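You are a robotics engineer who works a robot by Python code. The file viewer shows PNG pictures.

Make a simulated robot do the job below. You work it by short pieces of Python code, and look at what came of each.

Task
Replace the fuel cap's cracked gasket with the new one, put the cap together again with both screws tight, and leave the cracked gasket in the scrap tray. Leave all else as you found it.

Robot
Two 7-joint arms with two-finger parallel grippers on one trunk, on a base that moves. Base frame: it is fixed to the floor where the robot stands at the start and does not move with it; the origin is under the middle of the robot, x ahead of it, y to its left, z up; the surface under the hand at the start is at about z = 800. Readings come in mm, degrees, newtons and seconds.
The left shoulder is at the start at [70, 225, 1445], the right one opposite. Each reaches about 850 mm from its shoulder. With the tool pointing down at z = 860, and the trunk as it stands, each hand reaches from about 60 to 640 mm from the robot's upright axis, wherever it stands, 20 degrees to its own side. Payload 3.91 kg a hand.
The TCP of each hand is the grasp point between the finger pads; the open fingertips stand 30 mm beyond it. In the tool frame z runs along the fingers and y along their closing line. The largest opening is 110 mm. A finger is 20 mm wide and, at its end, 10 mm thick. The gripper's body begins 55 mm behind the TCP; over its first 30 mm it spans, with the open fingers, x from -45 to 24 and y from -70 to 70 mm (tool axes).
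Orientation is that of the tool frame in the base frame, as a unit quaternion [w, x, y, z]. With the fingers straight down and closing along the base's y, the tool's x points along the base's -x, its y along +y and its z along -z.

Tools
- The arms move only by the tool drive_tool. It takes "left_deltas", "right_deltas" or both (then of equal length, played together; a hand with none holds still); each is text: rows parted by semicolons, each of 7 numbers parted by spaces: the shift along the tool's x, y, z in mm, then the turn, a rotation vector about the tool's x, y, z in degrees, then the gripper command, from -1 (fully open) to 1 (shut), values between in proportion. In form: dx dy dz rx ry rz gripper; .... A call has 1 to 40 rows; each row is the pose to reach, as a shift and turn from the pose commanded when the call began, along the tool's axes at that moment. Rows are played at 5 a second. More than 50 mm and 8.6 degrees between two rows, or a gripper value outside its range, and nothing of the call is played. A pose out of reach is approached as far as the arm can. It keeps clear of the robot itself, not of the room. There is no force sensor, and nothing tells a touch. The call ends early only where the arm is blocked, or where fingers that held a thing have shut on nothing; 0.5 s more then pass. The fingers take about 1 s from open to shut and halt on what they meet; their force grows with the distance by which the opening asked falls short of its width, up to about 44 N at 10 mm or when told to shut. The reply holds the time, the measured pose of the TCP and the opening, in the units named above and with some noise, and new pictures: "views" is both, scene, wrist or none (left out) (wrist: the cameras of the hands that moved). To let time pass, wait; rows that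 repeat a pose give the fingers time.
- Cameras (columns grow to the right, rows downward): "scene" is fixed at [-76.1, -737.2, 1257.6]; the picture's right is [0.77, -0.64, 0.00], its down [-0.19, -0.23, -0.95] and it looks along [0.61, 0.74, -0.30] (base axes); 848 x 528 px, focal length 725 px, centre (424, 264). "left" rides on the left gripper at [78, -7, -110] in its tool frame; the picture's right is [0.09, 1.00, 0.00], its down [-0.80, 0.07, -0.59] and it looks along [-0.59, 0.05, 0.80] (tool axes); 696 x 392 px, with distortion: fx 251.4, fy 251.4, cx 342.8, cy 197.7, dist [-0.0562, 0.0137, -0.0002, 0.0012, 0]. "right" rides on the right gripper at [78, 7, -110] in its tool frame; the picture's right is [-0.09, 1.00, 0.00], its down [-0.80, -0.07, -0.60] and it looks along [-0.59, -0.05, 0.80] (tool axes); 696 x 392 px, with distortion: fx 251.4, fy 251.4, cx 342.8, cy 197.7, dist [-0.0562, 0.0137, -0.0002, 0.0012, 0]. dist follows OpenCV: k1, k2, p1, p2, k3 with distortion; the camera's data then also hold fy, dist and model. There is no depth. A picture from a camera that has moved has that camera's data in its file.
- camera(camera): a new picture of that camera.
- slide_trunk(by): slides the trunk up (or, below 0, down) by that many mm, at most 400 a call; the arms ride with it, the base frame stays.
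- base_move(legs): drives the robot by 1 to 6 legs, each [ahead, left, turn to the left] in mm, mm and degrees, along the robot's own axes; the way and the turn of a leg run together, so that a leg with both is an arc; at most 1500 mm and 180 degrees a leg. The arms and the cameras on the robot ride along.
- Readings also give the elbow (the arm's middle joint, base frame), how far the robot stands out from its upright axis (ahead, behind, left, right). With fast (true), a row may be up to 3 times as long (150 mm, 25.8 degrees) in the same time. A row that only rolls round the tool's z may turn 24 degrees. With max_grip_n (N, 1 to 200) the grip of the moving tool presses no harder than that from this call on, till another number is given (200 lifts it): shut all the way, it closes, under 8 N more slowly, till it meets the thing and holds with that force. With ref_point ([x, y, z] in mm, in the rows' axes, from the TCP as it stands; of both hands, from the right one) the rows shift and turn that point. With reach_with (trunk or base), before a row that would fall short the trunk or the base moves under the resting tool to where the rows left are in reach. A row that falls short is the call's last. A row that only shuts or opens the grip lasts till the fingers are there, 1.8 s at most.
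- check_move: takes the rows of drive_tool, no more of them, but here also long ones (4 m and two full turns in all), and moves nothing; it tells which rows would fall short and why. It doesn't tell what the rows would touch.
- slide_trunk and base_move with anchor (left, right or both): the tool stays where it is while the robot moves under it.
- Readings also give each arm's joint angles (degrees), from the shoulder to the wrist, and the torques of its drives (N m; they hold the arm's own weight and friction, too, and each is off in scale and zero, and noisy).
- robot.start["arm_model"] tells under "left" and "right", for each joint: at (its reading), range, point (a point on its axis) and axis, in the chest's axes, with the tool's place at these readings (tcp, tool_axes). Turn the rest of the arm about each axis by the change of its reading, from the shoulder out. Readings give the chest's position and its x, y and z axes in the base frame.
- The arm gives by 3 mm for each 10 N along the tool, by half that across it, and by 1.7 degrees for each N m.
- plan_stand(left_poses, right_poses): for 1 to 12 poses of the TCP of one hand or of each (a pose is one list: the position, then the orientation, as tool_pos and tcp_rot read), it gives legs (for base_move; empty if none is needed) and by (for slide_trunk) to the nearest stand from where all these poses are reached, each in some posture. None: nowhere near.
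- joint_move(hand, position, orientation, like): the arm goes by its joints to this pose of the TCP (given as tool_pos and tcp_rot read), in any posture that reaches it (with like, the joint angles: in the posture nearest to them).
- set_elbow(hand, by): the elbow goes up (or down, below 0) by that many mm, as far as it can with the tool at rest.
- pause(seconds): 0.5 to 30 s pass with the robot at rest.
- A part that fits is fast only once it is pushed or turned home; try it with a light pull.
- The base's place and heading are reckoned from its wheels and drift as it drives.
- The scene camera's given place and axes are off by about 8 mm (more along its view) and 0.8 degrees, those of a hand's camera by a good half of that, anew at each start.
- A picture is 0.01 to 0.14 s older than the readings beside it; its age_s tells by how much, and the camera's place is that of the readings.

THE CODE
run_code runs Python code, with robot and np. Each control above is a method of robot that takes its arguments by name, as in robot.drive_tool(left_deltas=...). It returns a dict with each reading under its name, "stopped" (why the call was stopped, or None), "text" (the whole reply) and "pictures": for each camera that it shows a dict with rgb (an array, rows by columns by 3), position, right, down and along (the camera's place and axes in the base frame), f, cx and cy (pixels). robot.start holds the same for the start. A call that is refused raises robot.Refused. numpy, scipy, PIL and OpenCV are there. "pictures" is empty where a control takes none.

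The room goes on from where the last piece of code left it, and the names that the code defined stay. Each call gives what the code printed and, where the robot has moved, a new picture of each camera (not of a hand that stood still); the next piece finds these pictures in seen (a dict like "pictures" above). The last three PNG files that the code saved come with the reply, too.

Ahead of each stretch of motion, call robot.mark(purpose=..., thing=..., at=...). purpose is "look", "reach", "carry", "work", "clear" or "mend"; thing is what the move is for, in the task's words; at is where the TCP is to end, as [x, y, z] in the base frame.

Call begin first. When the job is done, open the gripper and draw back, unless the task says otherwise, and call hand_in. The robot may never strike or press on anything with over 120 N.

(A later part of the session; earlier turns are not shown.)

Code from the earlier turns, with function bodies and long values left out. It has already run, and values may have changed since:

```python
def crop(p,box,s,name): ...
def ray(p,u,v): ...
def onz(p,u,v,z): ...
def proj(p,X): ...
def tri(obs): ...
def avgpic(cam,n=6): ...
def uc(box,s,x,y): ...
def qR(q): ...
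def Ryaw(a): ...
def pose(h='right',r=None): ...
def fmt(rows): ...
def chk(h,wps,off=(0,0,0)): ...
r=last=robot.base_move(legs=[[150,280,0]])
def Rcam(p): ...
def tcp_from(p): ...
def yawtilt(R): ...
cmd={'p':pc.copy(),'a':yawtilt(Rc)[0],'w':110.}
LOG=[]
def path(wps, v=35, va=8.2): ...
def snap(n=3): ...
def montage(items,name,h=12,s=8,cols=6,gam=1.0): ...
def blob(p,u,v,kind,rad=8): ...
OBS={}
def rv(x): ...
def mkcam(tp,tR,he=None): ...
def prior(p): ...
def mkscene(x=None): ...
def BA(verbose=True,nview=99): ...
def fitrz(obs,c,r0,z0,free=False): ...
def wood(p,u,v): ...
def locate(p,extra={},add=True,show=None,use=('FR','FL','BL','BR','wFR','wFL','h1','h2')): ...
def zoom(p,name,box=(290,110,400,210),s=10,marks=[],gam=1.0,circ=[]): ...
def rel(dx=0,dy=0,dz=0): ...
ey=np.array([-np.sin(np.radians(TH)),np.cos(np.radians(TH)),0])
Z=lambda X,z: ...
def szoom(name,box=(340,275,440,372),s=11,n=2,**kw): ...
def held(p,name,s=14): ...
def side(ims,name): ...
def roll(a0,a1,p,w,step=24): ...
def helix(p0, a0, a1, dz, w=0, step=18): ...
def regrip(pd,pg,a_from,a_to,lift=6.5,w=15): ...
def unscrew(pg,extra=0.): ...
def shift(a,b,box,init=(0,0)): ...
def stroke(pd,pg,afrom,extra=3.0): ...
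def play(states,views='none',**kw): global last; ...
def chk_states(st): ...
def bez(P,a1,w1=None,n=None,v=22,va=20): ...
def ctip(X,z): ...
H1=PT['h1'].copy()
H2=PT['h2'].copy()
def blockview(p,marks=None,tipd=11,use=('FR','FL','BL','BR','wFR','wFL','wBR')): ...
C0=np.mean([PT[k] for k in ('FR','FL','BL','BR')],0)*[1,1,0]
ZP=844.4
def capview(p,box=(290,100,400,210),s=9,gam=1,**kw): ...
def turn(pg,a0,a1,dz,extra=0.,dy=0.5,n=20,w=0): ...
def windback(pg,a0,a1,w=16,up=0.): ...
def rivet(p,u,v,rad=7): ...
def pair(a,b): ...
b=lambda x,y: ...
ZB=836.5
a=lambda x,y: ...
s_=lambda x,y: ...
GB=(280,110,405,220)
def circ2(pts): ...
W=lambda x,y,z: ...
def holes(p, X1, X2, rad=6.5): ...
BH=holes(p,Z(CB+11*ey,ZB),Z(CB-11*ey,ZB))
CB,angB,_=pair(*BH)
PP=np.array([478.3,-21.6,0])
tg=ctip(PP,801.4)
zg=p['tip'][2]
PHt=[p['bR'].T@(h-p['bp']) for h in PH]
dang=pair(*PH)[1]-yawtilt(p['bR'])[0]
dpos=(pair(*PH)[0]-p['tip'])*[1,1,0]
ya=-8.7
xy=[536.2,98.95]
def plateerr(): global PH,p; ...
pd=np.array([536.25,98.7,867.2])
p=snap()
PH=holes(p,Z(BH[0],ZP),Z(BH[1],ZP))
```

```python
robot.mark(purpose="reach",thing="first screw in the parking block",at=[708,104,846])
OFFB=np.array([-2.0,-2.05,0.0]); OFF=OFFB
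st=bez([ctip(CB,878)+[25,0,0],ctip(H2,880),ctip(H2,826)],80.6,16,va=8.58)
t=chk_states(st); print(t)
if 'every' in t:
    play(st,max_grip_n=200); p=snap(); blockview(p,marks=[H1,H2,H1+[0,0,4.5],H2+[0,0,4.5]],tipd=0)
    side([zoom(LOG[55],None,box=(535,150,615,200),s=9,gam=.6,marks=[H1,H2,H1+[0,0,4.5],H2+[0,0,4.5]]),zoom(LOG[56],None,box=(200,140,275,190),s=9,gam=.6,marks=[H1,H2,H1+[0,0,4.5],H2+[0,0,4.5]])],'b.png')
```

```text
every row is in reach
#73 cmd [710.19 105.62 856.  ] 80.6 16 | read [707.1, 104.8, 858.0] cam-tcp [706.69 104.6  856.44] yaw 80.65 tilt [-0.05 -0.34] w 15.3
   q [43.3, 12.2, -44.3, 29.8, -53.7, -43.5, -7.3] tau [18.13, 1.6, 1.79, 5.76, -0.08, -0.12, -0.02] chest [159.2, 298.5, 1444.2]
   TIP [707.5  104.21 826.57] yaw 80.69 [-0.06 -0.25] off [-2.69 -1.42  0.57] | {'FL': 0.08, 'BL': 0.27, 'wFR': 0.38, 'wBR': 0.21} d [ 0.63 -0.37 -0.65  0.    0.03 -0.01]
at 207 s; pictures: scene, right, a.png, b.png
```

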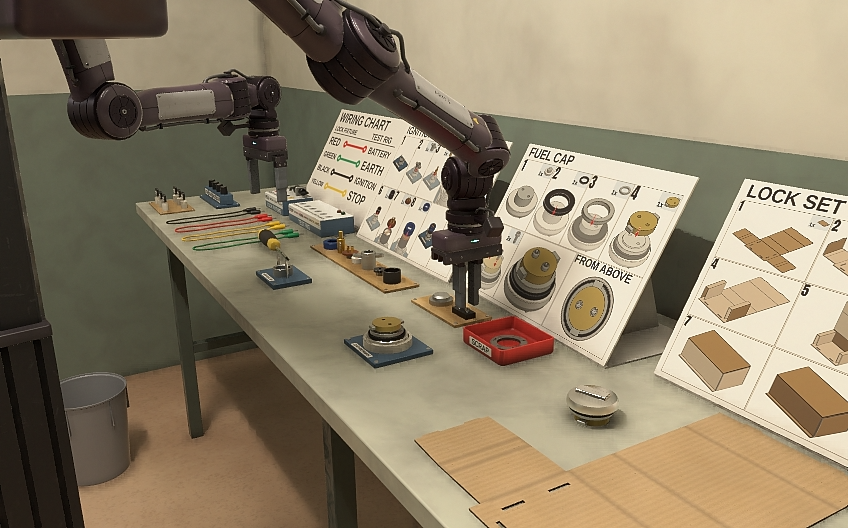

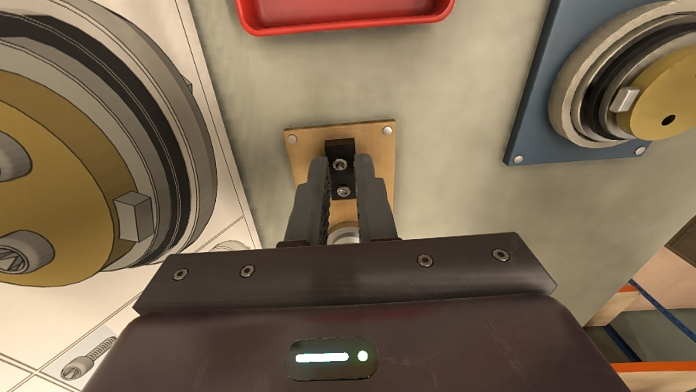

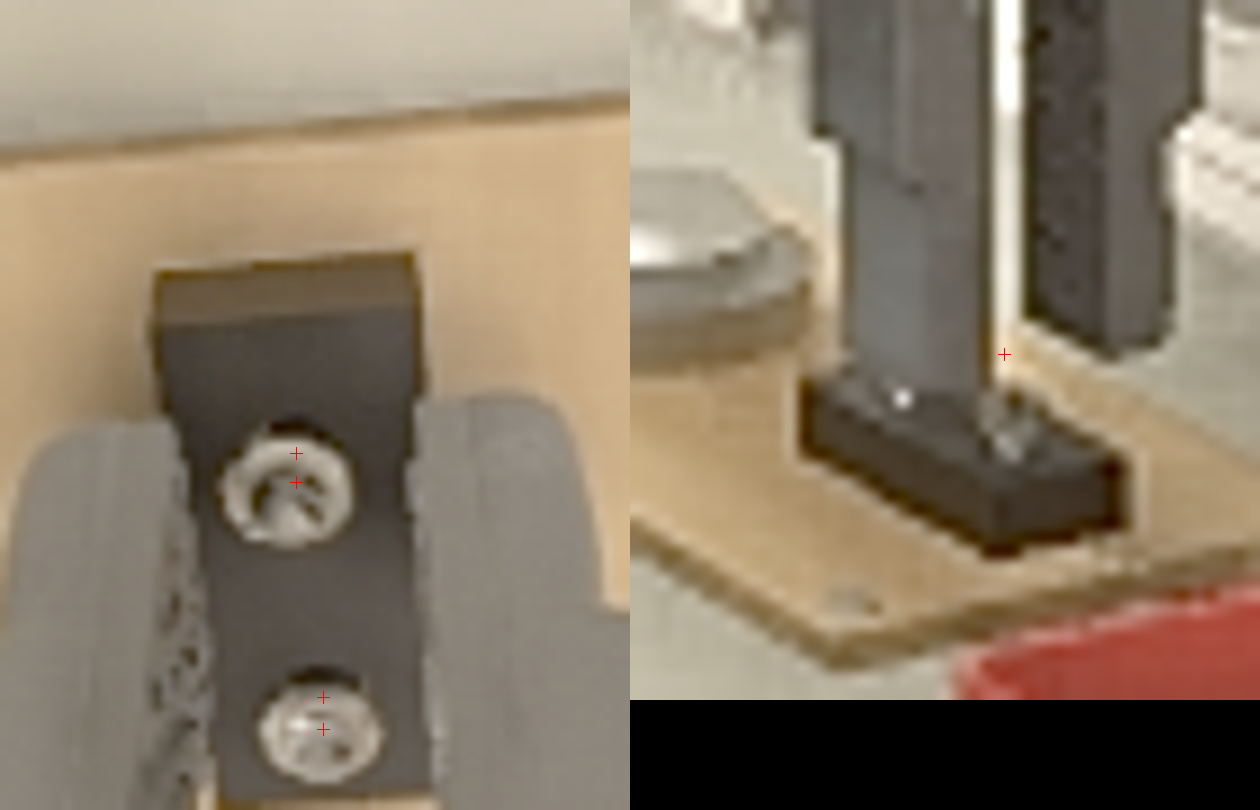

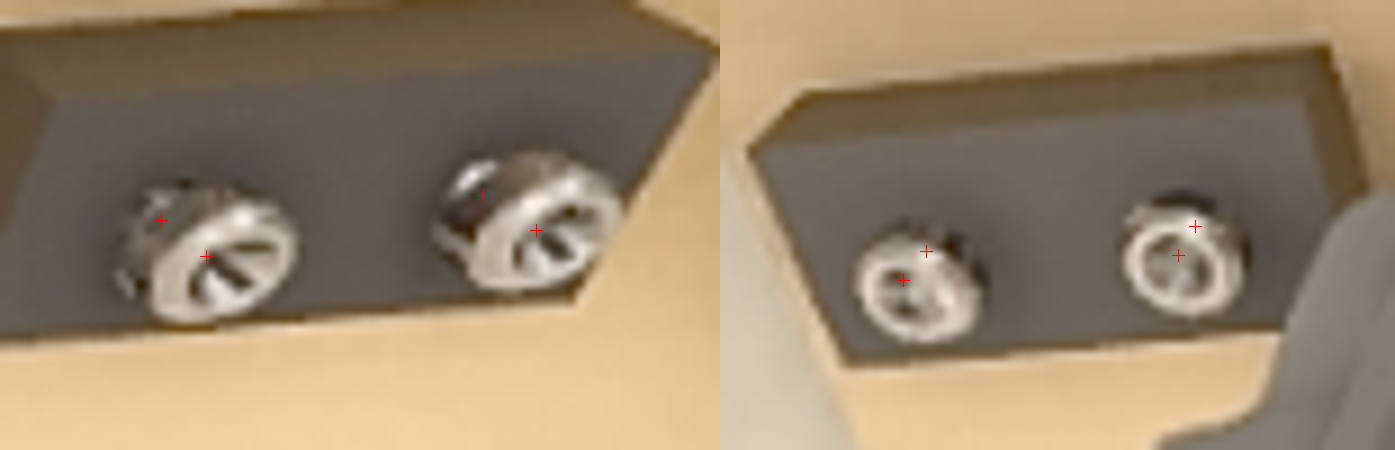

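```python
t2=tri([(LOG[55]['cam'],*uc((535,150),9,226,269)),(LOG[56]['cam'],*uc((200,140),9,193,294)),(p['cam'],*uc((308,110),9,288,498))])
t1=tri([(LOG[55]['cam'],*uc((535,150),9,548,236)),(LOG[56]['cam'],*uc((200,140),9,459,266)),(p['cam'],*uc((308,110),9,321,738))])
print(t2,H2,t1,H1)
G=np.array([708.6,104.1,0]); tg=ctip(G,816.0)
play([(ctip(G,821),80.6,16),(ctip(G,817.8),80.6,16),(tg,80.6,16),(tg,80.6,0)]); p=snap(); blockview(p,marks=[H2,t2[0]],tipd=0)
```

```text
(array([708.95, 104.29, 820.87]), [0.15, 0.1, 0.1]) [708.19 103.57 815.47] (array([711.99, 125.45, 820.8 ]), [0.21, 0.21, 0.0]) [711.75 125.27 815.47]
#74 cmd [710.6  106.15 846.  ] 80.6 0 | read [708.8, 104.0, 846.9] cam-tcp [709.35 104.32 846.98] yaw 80.64 tilt [-0.28 -0.32] w 7.6
   q [44.6, 9.9, -44.5, 24.0, -50.7, -41.8, -11.1] tau [18.96, 0.95, 1.32, 5.46, -0.03, -0.13, -0.06] chest [159.2, 298.5, 1444.2]
   TIP [709.11 103.81 816.35] yaw 80.77 [-0.22 -0.27] off [-1.49 -2.34  0.35] | {'FL': 0.09, 'BL': 0.21, 'wFR': 0.44, 'wBR': 0.29} d [ 0.15 -0.21 -0.59  0.01  0.03  0.04]
at 209 s; pictures: scene, right, a.png
```

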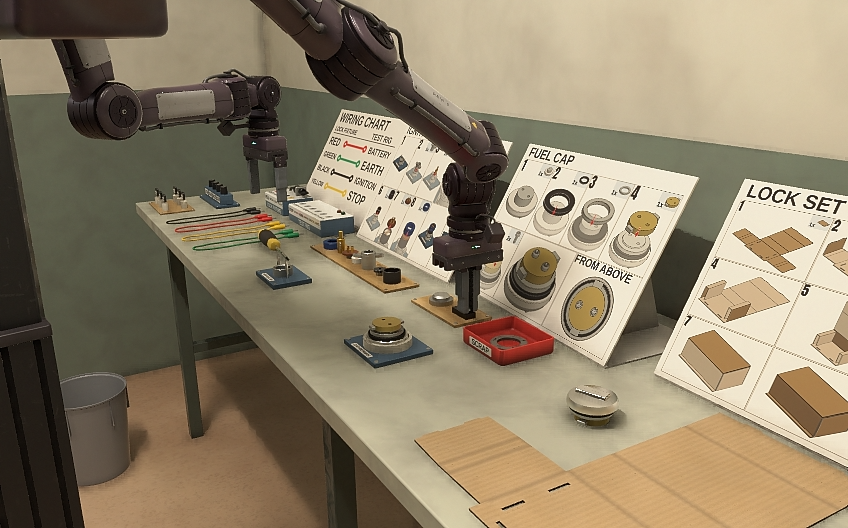

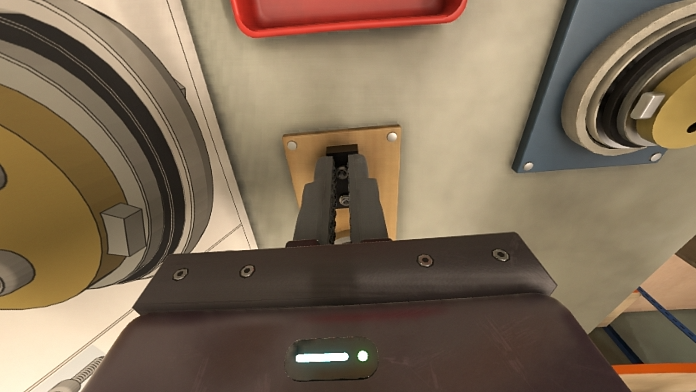

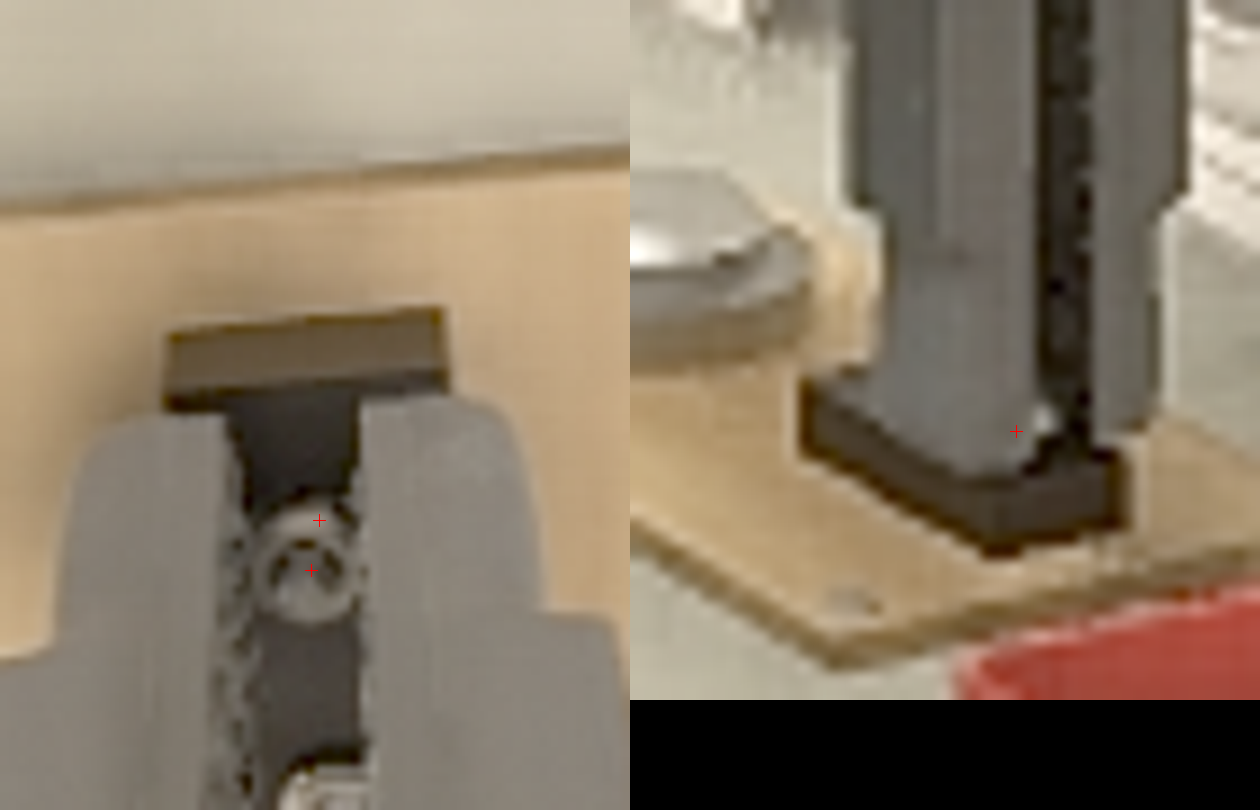

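```python
robot.mark(purpose="carry",thing="first screw into the fuel cap",at=[532,86,878])
play([(rel(-0.2,-0.3,z),80.6,0) for z in (2.5,6,10,16,22)])
OFF=OFFS=np.array([-1.8,-3.0,1.0]); T=(PH[1]+BH[1])/2
st=bez([ctip(H2,890)-[20,0,0],ctip(T,895),ctip(T,866)],260.6,va=8.58)+[(ctip(T,862),260.6,0)]
t=chk_states(st); print(t)
def screwview(p,T,tipd=11.7):
    locate(p)
    i1=zoom(p,None,box=(323,142,363,186),s=18,gam=.8,marks=[Z(T,ZP),p['bp']+p['bR']@[0,0,30+tipd],p['bp']+p['bR']@[0,0,25]])
    q=avgpic('scene',3); q['cam']=mkscene(); i3=zoom(q,None,(365,290,410,345),14,circ=[(Z(CB,ZP),22)],marks=[p['tip']-[0,0,k] for k in (0,tipd)])
    side([i1,i3],'a.png')
if 'every' in t:
    play(st); p=snap(); screwview(p,T); zoom(p,'b.png',box=(290,90,395,200),s=7,gam=.8,circ=[(Z(CB,ZP),22)],marks=PH)
```

```text
every row is in reach
#75 cmd [534.08  89.12 891.  ] 260.6 0 | read [531.9, 86.5, 891.8] cam-tcp [531.72  87.98 892.28] yaw -99.42 tilt [-0.21 -0.16] w 7.5
   q [44.1, 45.9, -84.7, 90.3, -59.1, -30.3, -136.0] tau [12.95, 4.19, 4.74, 4.11, 0.05, -0.07, -0.07] chest [159.2, 298.5, 1445.1]
   TIP [532.09  87.2  861.87] yaw -99.46 [-0.23 -0.2 ] off [-1.99 -1.92  0.87] | {'FR': 0.16, 'FL': 0.13, 'BL': 0.06, 'BR': 0.06, 'wFR': 0.08} d [ 0.4   0.06 -0.17 -0.01 -0.01 -0.08]
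at 216 s; pictures: scene, right, a.png, b.png
```

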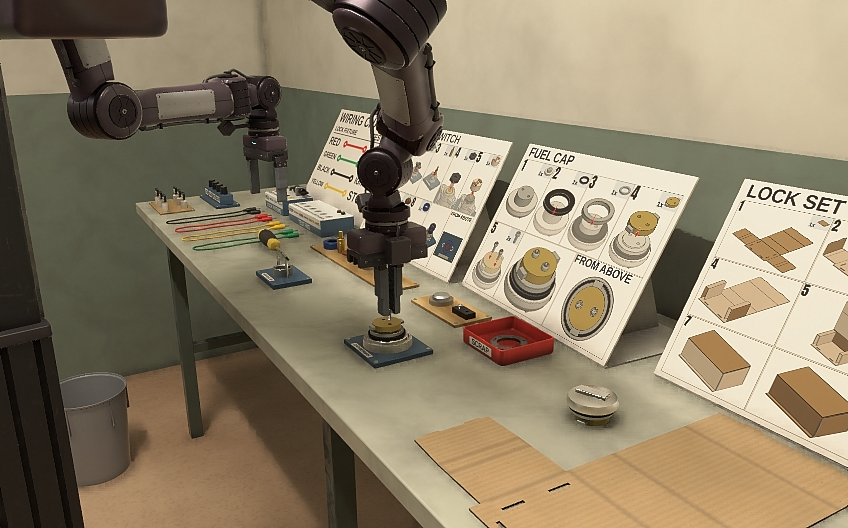

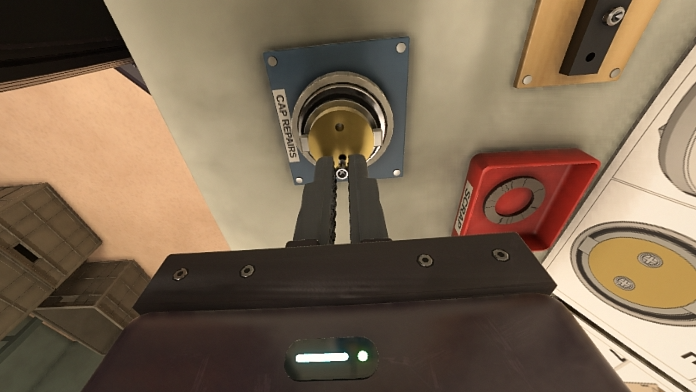

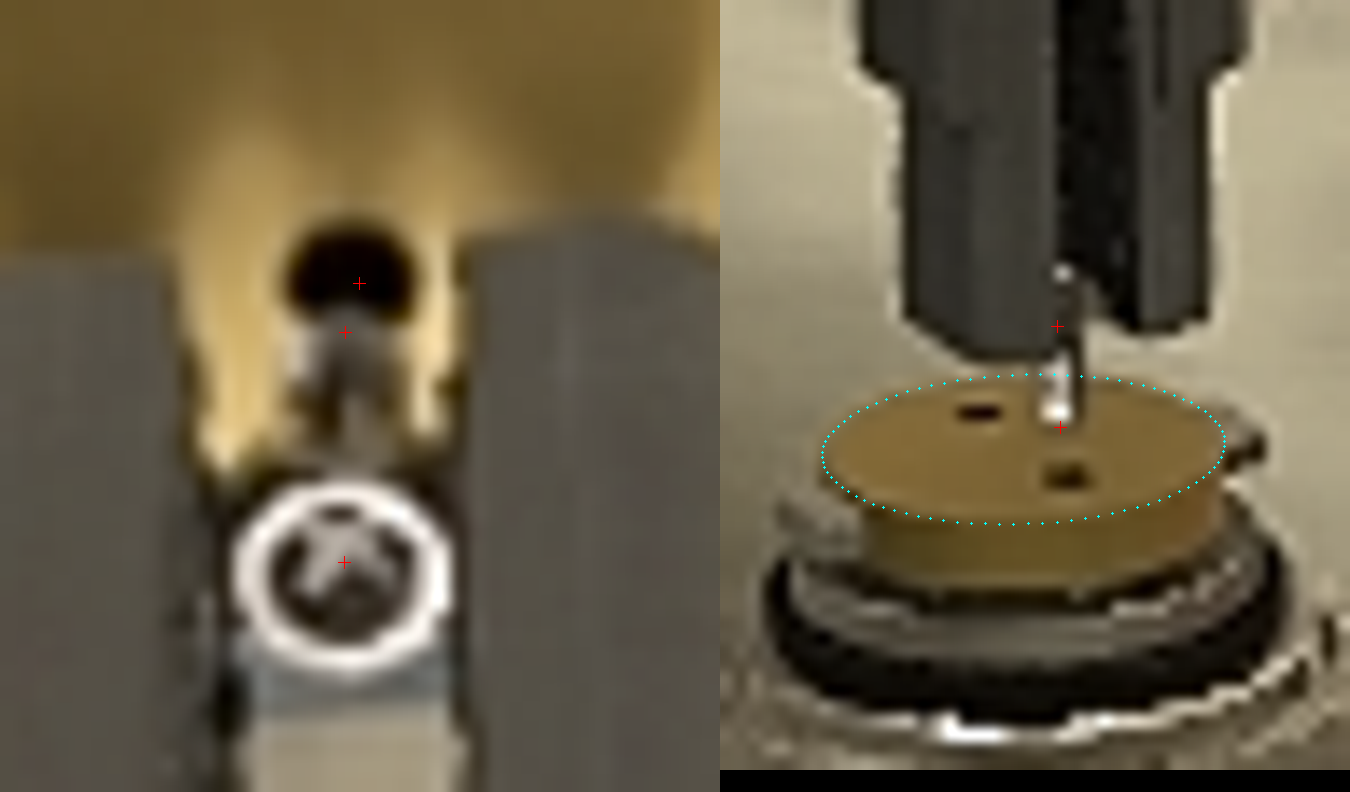

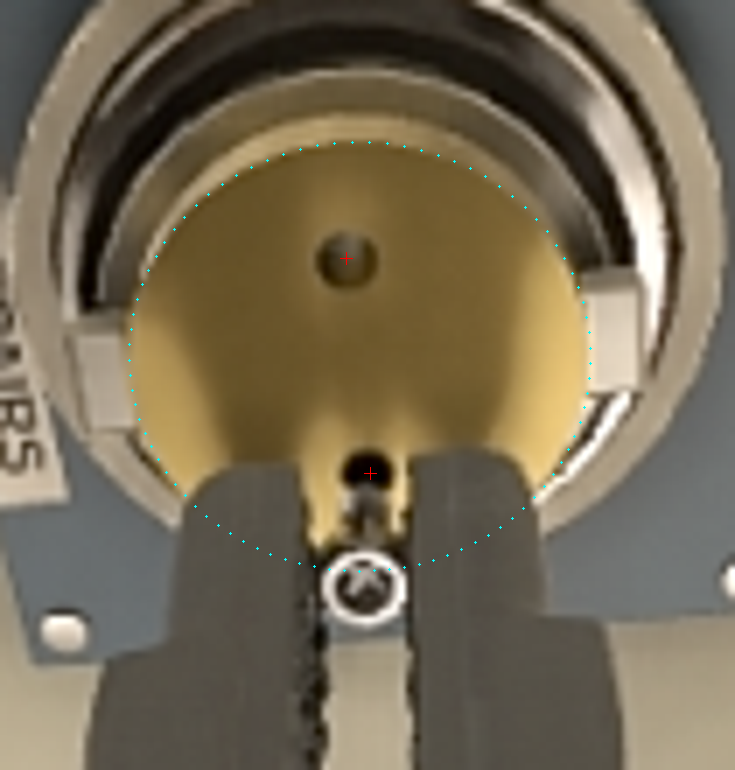

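```python
xy=[533.9,89.15]
play([(np.array(xy+[z]),260.6,0) for z in (888,886.2,885,883.8,882.6)]); p=snap(); screwview(p,T); zoom(p,'b.png',box=(290,90,395,200),s=6,gam=.8,circ=[(Z(CB,ZP),22)],marks=PH)
```

```text
#76 cmd [533.9   89.15 882.6 ] 260.6 0 | read [532.3, 87.5, 883.0] cam-tcp [532.27  88.11 883.22] yaw -99.49 tilt [-0.24 -0.1 ] w 7.5
   q [43.6, 45.1, -85.2, 88.7, -57.7, -30.1, -137.1] tau [12.55, 4.17, 4.64, 4.04, 0.03, -0.08, -0.04] chest [159.2, 298.5, 1445.1]
   TIP [532.16  87.36 853.22] yaw -99.41 [-0.24 -0.22] off [-1.74 -1.79  0.62] | {'FR': 0.21, 'FL': 0.19, 'BL': 0.15, 'BR': 0.06, 'wFR': 0.04} d [ 0.01 -0.33  0.11 -0.06 -0.01  0.  ]
at 217 s; pictures: scene, right, a.png, b.png
```

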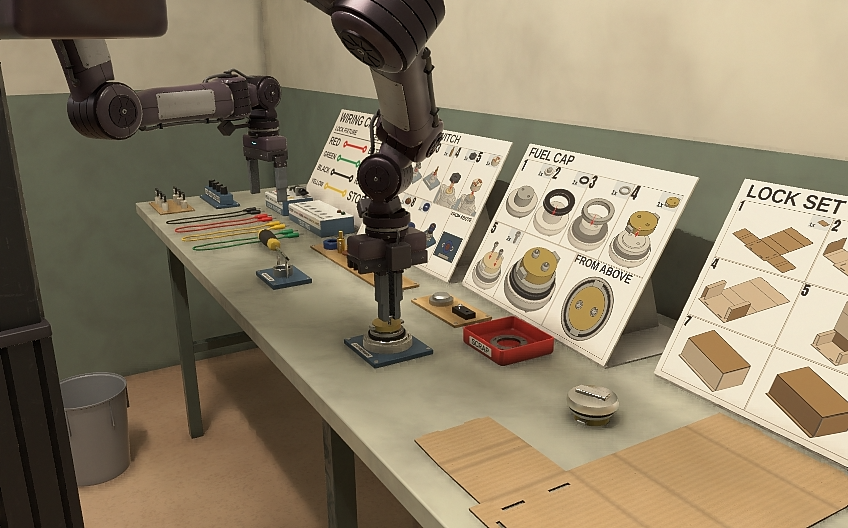

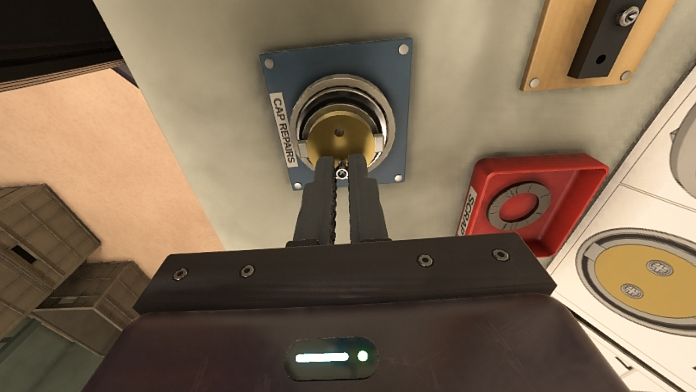

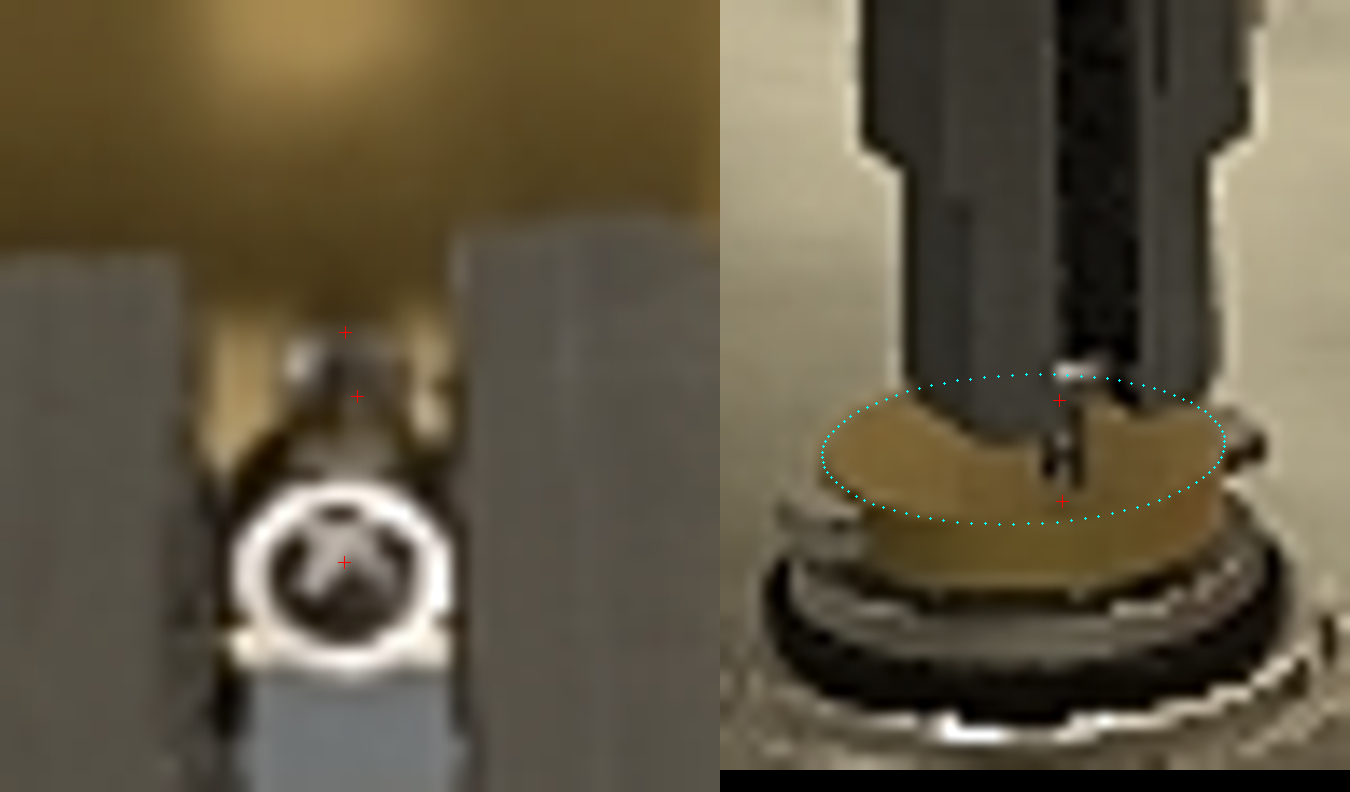

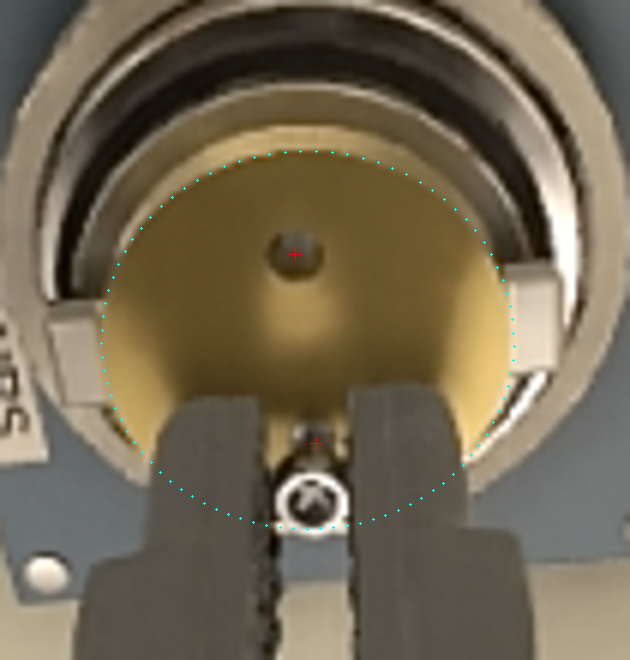

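```python
xy=[533.9,88.8]
play([(np.array(xy+[z]),260.6,0) for z in (880.8,879,877.7,876.4)]); p=snap(); screwview(p,T); zoom(p,'b.png',box=(290,90,395,200),s=6,gam=.8,circ=[(Z(CB,ZP),22)],marks=PH)
```

```text
#77 cmd [533.9  88.8 876.4] 260.6 0 | read [531.5, 87.1, 878.9] cam-tcp [532.54  86.4  878.26] yaw -99.43 tilt [-0.09 -0.1 ] w 7.5
   q [43.3, 44.7, -85.4, 87.7, -56.8, -30.0, -137.8] tau [12.04, 3.99, 4.41, 4.12, -0.03, 0.01, -0.07] chest [159.3, 298.5, 1445.1]
   TIP [532.71  86.95 848.31] yaw -99.48 [-0.17 -0.15] off [-1.19 -1.85  1.91] | {'FR': 0.12, 'FL': 0.12, 'BL': 0.04, 'BR': 0.09, 'wFR': 0.06} d [ 0.78  0.28 -0.27  0.01 -0.01 -0.01]
at 218 s; pictures: scene, right, a.png, b.png
```

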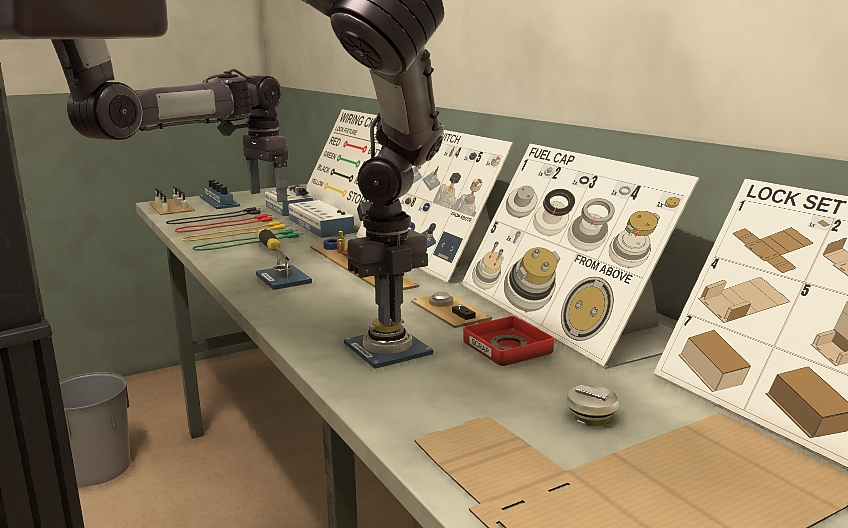

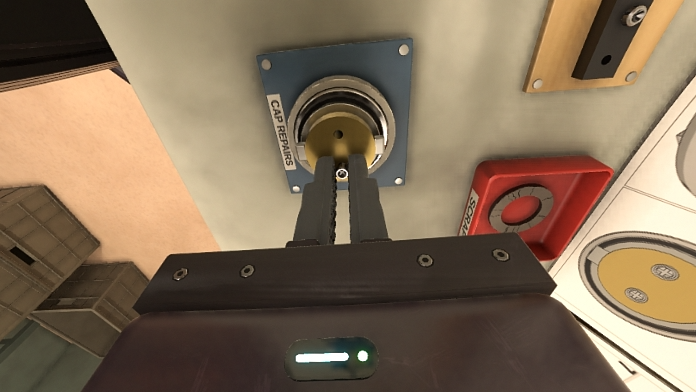

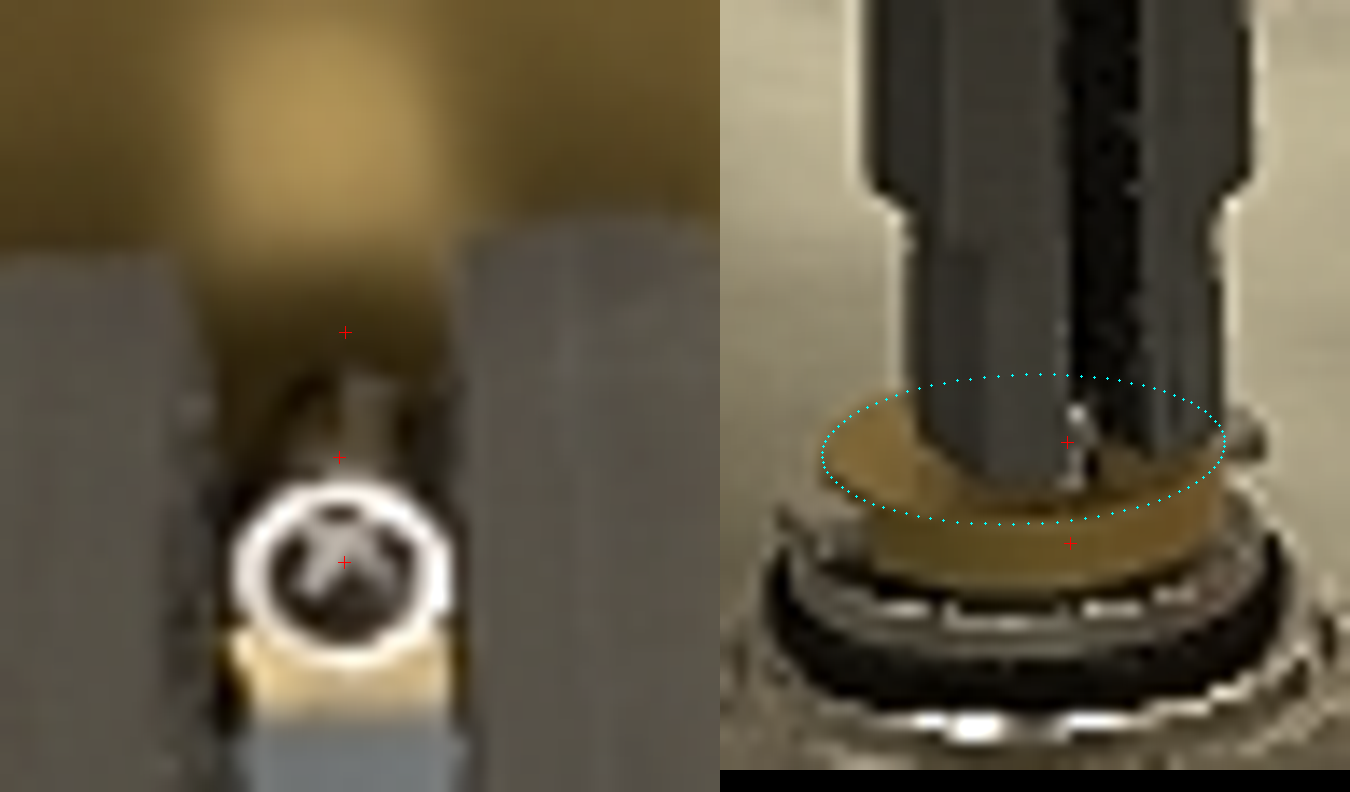

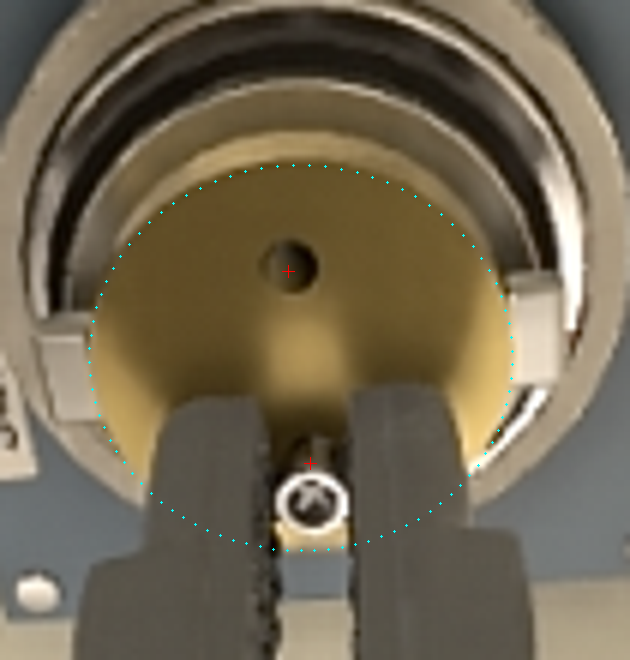

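```python
robot.mark(purpose="work",thing="first screw of the fuel cap",at=[533,86,877])
a=p; p0=cmd['p'].copy(); p1=np.array([534.7,88.6,874.6])
play([(Z(p0+(p1-p0)*i/22,np.interp(i,[0,2,22],[876.4,875.6,874.6])),260.6-360*i/22,0) for i in range(1,23)])
p=snap(); screwview(p,T); zoom(p,'b.png',box=(290,90,395,200),s=7,gam=.8,circ=[(Z(CB,ZP),22)],marks=PH)
print('head shift',shift(a,p,(336,167,348,180)),'dz',p['tip'][2]-a['tip'][2])
```

```text
#78 cmd [534.7  88.6 874.6] -99.4 0 | read [531.7, 86.2, 876.1] cam-tcp [532.58  87.34 877.46] yaw -99.39 tilt [-0.1  -0.17] w 7.5
   q [-10.7, 5.7, -1.1, 91.5, -29.2, -79.3, 130.4] tau [5.51, 1.81, -0.3, 7.88, 0.03, -0.16, -0.05] chest [156.9, 298.8, 1444.0]
   TIP [532.4   86.6  846.58] yaw -99.33 [-0.11 -0.25] off [-2.3  -2.    1.98] | {'FR': 0.17, 'FL': 0.03, 'BL': 0.09, 'BR': 0.09, 'wFR': 0.13} d [ 0.32 -0.05 -0.2  -0.01 -0.03 -0.01]
head shift [0.04 0.13] dz -1.7322701716042275
at 223 s; pictures: scene, a.png, b.png
```

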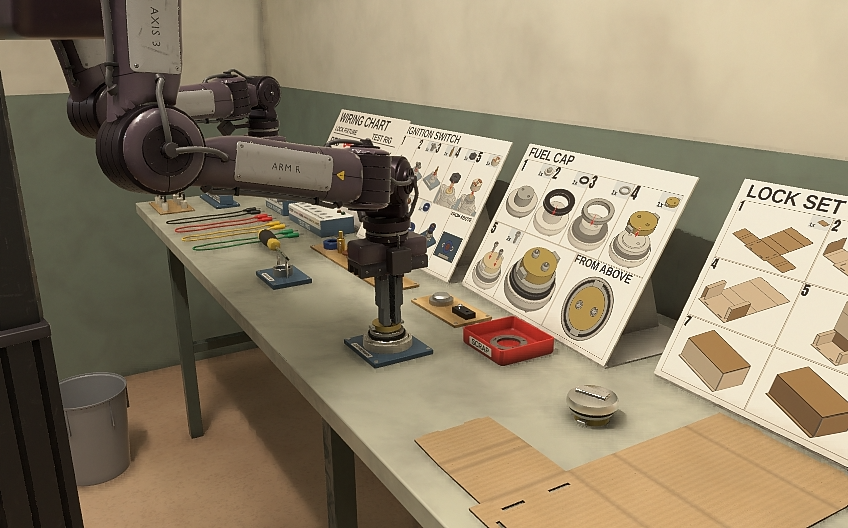

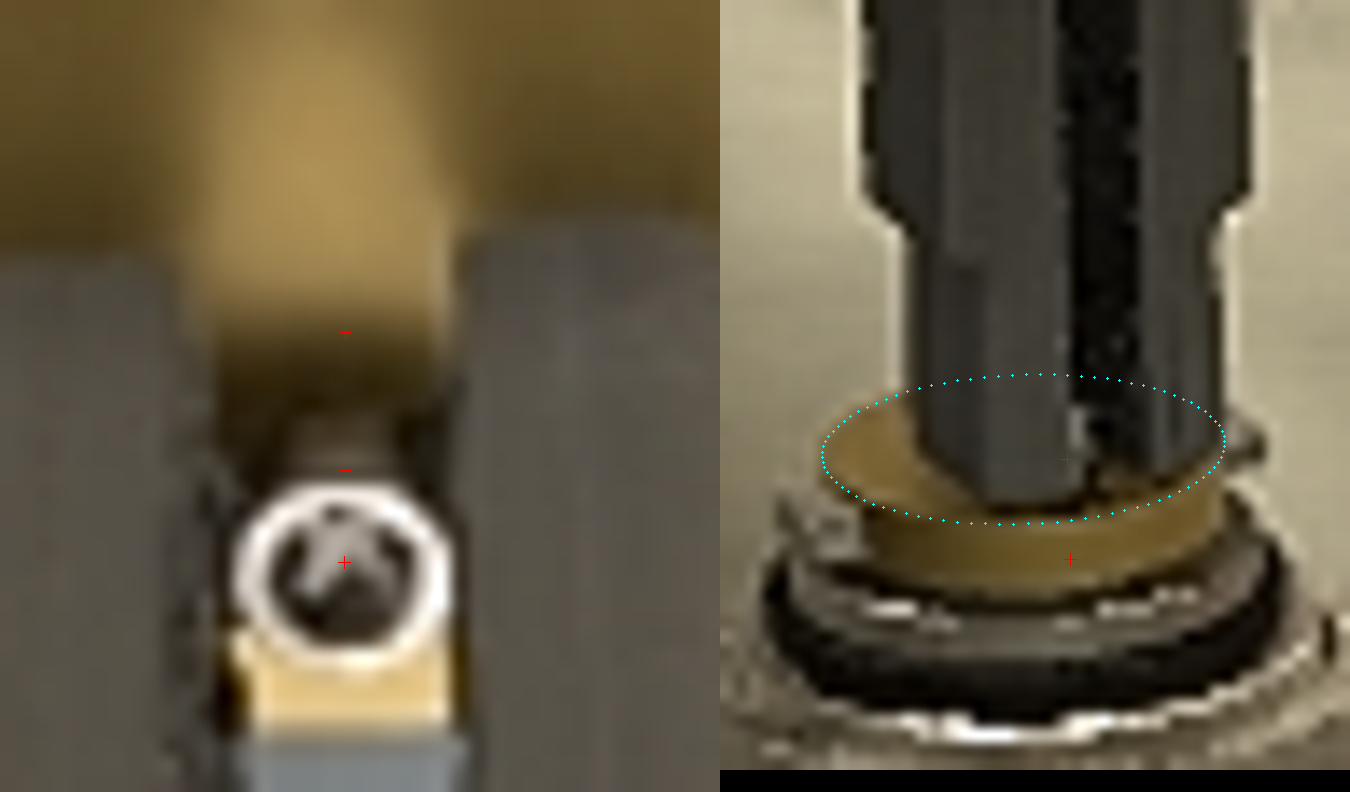

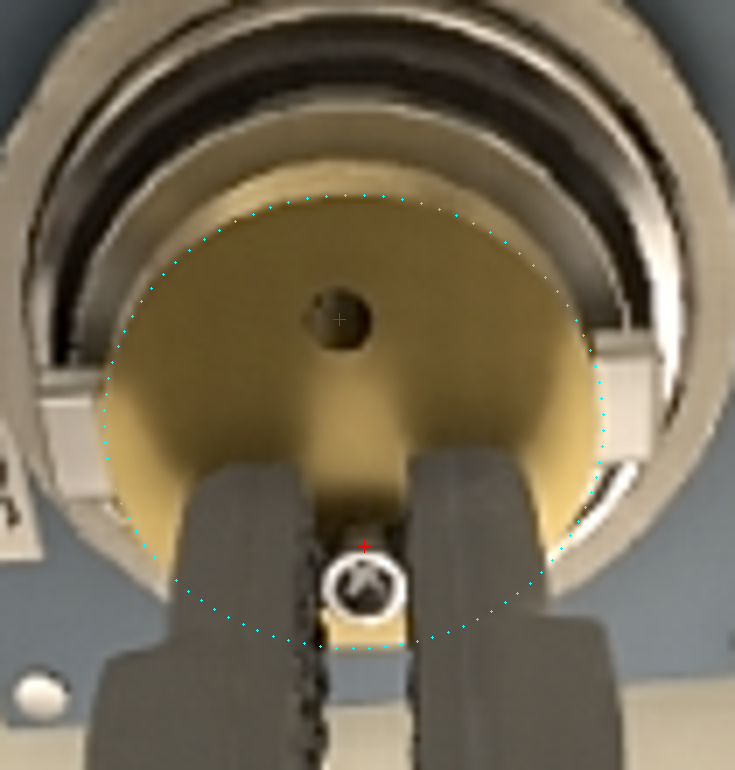

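```python
def cw(p0,p1,a0=260.6,a1=-99.4,n=20):
    return play([(p0+(p1-p0)*i/n,a0+(a1-a0)*i/n,0) for i in range(1,n+1)])
def windup(pg,a0=-99.4,a1=260.6,zclear=877.,w=16,zrel=None):
    p0=cmd['p'].copy()
    if zrel is not None: p0[2]=zrel
    n=int(np.ceil(abs(a1-a0)/23.5)); st=[(p0,a0,w)]
    for i in range(1,n+1):
        t=i/n; zz=np.interp(i,[0,3,n-3,n],[p0[2],zclear,zclear,pg[2]])
        st.append((Z(p0+(pg-p0)*t,zz),a0+(a1-a0)*t,w))
    return play(st+[(pg,a1,0)])
pg=np.array([534.1,88.6,876.2])
windup(pg,zrel=875.5,zclear=876.6); a=snap(2); locate(a); i1=zoom(a,None,box=(290,105,395,200),s=6,gam=.8,circ=[(Z(CB,ZP),22)],marks=PH)
assert last['right_width']>6.5
cw(pg,np.array([534.6,88.5,875.0])); p=snap(2); locate(p); i2=zoom(p,None,box=(290,105,395,200),s=6,gam=.8,circ=[(Z(CB,ZP),22)],marks=PH)
side([i1,i2],'a.png'); print('head shift',shift(a,p,(336,167,348,180)),'dz',p['tip'][2]-a['tip'][2])
```

```text
#79 cmd [534.1  88.6 876.2] 260.6 0 | read [531.6, 87.0, 877.0] cam-tcp [532.07  86.76 877.91] yaw -99.21 tilt [-0.12  0.03] w 7.5
   q [43.2, 44.9, -85.6, 87.9, -56.3, -30.0, -138.3] tau [11.27, 4.09, 4.0, 4.68, -0.2, 0.02, -0.03] chest [159.2, 297.5, 1444.9]
   TIP [532.1   86.87 847.36] yaw -99.24 [-0.13  0.  ] off [-2.   -1.73  1.16] | {'FR': 0.22, 'FL': 0.24, 'BL': 0.17, 'BR': 0.17, 'wFR': 0.04} d [ 0.33 -0.01 -0.09 -0.02 -0.01  0.03]
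#80 cmd [534.6  88.5 875. ] -99.4 0 | read [532.7, 87.1, 876.0] cam-tcp [532.25  87.1  877.27] yaw -99.62 tilt [-0.21  0.08] w 7.5
   q [-10.5, 5.6, -0.7, 91.4, -30.7, -79.4, 131.7] tau [5.22, 0.77, -1.47, 8.25, -0.18, -0.17, -0.06] chest [158.6, 299.3, 1445.6]
   TIP [532.64  86.69 846.38] yaw -99.51 [-0.27 -0.01] off [-1.96 -1.81  1.38] | {'FR': 0.12, 'FL': 0.08, 'BL': 0.05, 'BR': 0.19, 'wFR': 0.07} d [ 0.31 -0.4  -0.25 -0.02  0.04  0.13]
head shift [0.03 0.13] dz -0.9792045784953416
at 232 s; pictures: scene, a.png
```

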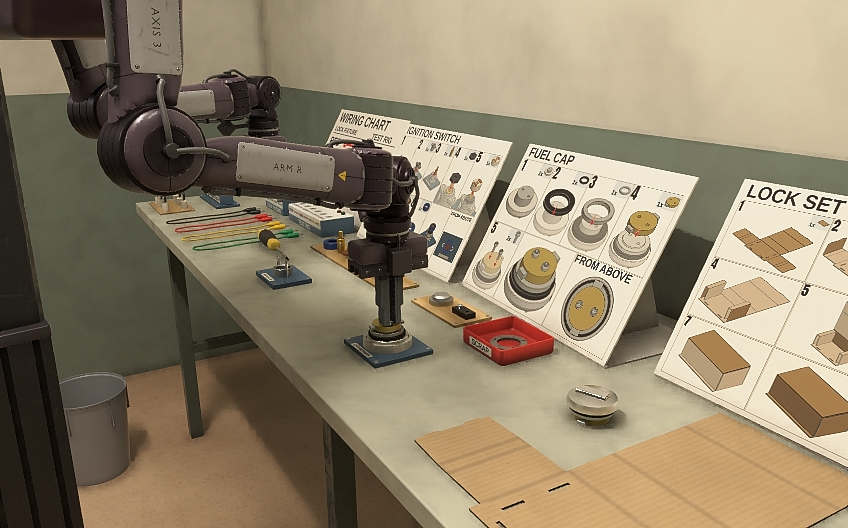

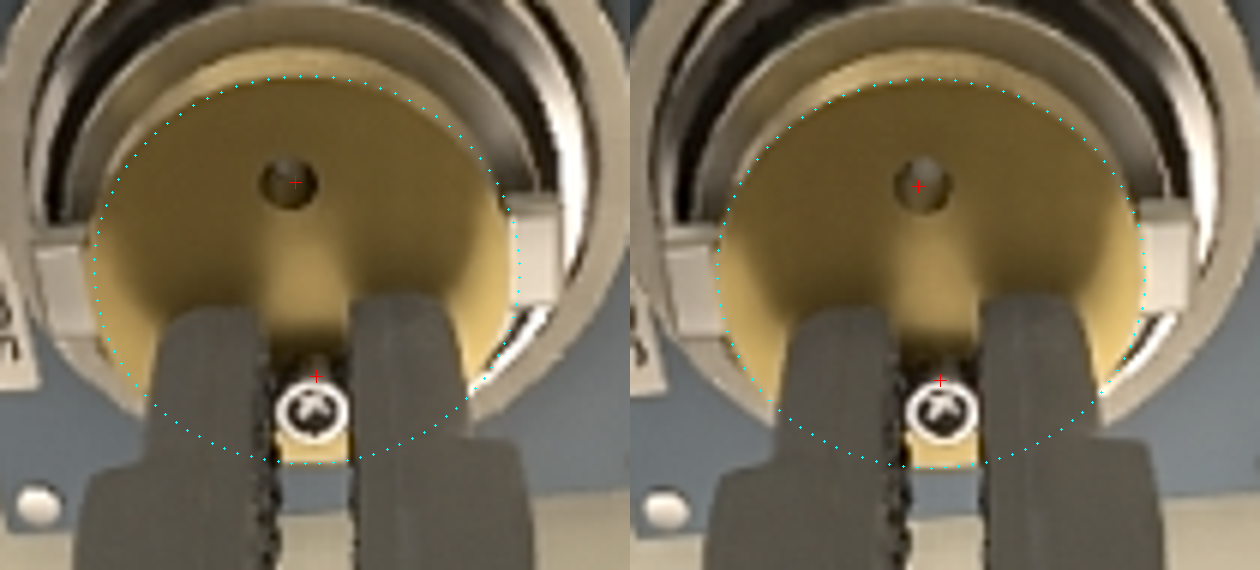

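```python
robot.mark(purpose="clear",thing="first screw of the fuel cap",at=[533,86,892])
pd=rel(0,0,0.3)
play([(pd,-99.4,16),(pd+[0,0,6],-99.4,16),(pd+[0,0,16],-99.4,16)]); p=snap(2); locate(p)
zoom(p,'b.png',box=(290,90,395,200),s=7,gam=.8,circ=[(Z(CB,ZP),22)],marks=PH)
robot.mark(purpose="reach",thing="second screw in the parking block",at=[712,125,846])
OFF=OFFB; G=np.array([711.85,125.35,0])
st=bez([ctip(T,882)+[25,0,0],ctip(G,880),ctip(G,826)],80.6,16,va=8.58)+[(ctip(G,821),80.6,16),(ctip(G,817.8),80.6,16),(ctip(G,816),80.6,16)]
t=chk_states(st); print(t)
if 'every' in t:
    play(st); p=snap(); blockview(p,marks=[H1,t1[0]],tipd=0)
```

```text
#81 cmd [534.6  88.5 891.3] -99.4 16 | read [532.4, 86.1, 892.0] cam-tcp [533.18  87.7  891.44] yaw -99.61 tilt [-0.31 -0.02] w 15.7
   q [-11.2, 4.0, 0.9, 94.3, -31.6, -82.2, 130.8] tau [7.0, 1.01, -0.34, 8.44, -0.12, -0.16, -0.1] chest [158.5, 299.4, 1445.6]
   TIP [532.37  87.29 861.28] yaw -99.50 [-0.35 -0.01] off [-2.23 -1.21 -0.02] | {'FR': 0.24, 'FL': 0.04, 'BL': 0.18, 'BR': 0.06, 'wFR': 0.1} d [-0.24  0.4  -0.44  0.04  0.07  0.05]
every row is in reach
#82 cmd [713.85 127.4  846.  ] 80.6 16 | read [710.6, 125.2, 847.0] cam-tcp [712.02 126.78 846.51] yaw 80.68 tilt [-0.16 -0.41] w 15.7
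   q [46.7, 7.0, -48.4, 20.8, -50.6, -39.7, -8.2] tau [19.55, 0.05, 1.31, 5.17, 0.16, -0.07, -0.1] chest [160.2, 298.9, 1444.3]
   TIP [711.15 125.34 816.67] yaw 80.78 [-0.2  -0.35] off [-2.7  -2.06  0.67] | {'FL': 0.03, 'BL': 0.13, 'wFR': 0.42, 'wBR': 0.19} d [-0.05 -0.47 -0.08  0.01  0.11 -0.02]
at 240 s; pictures: scene, right, b.png, a.png
```

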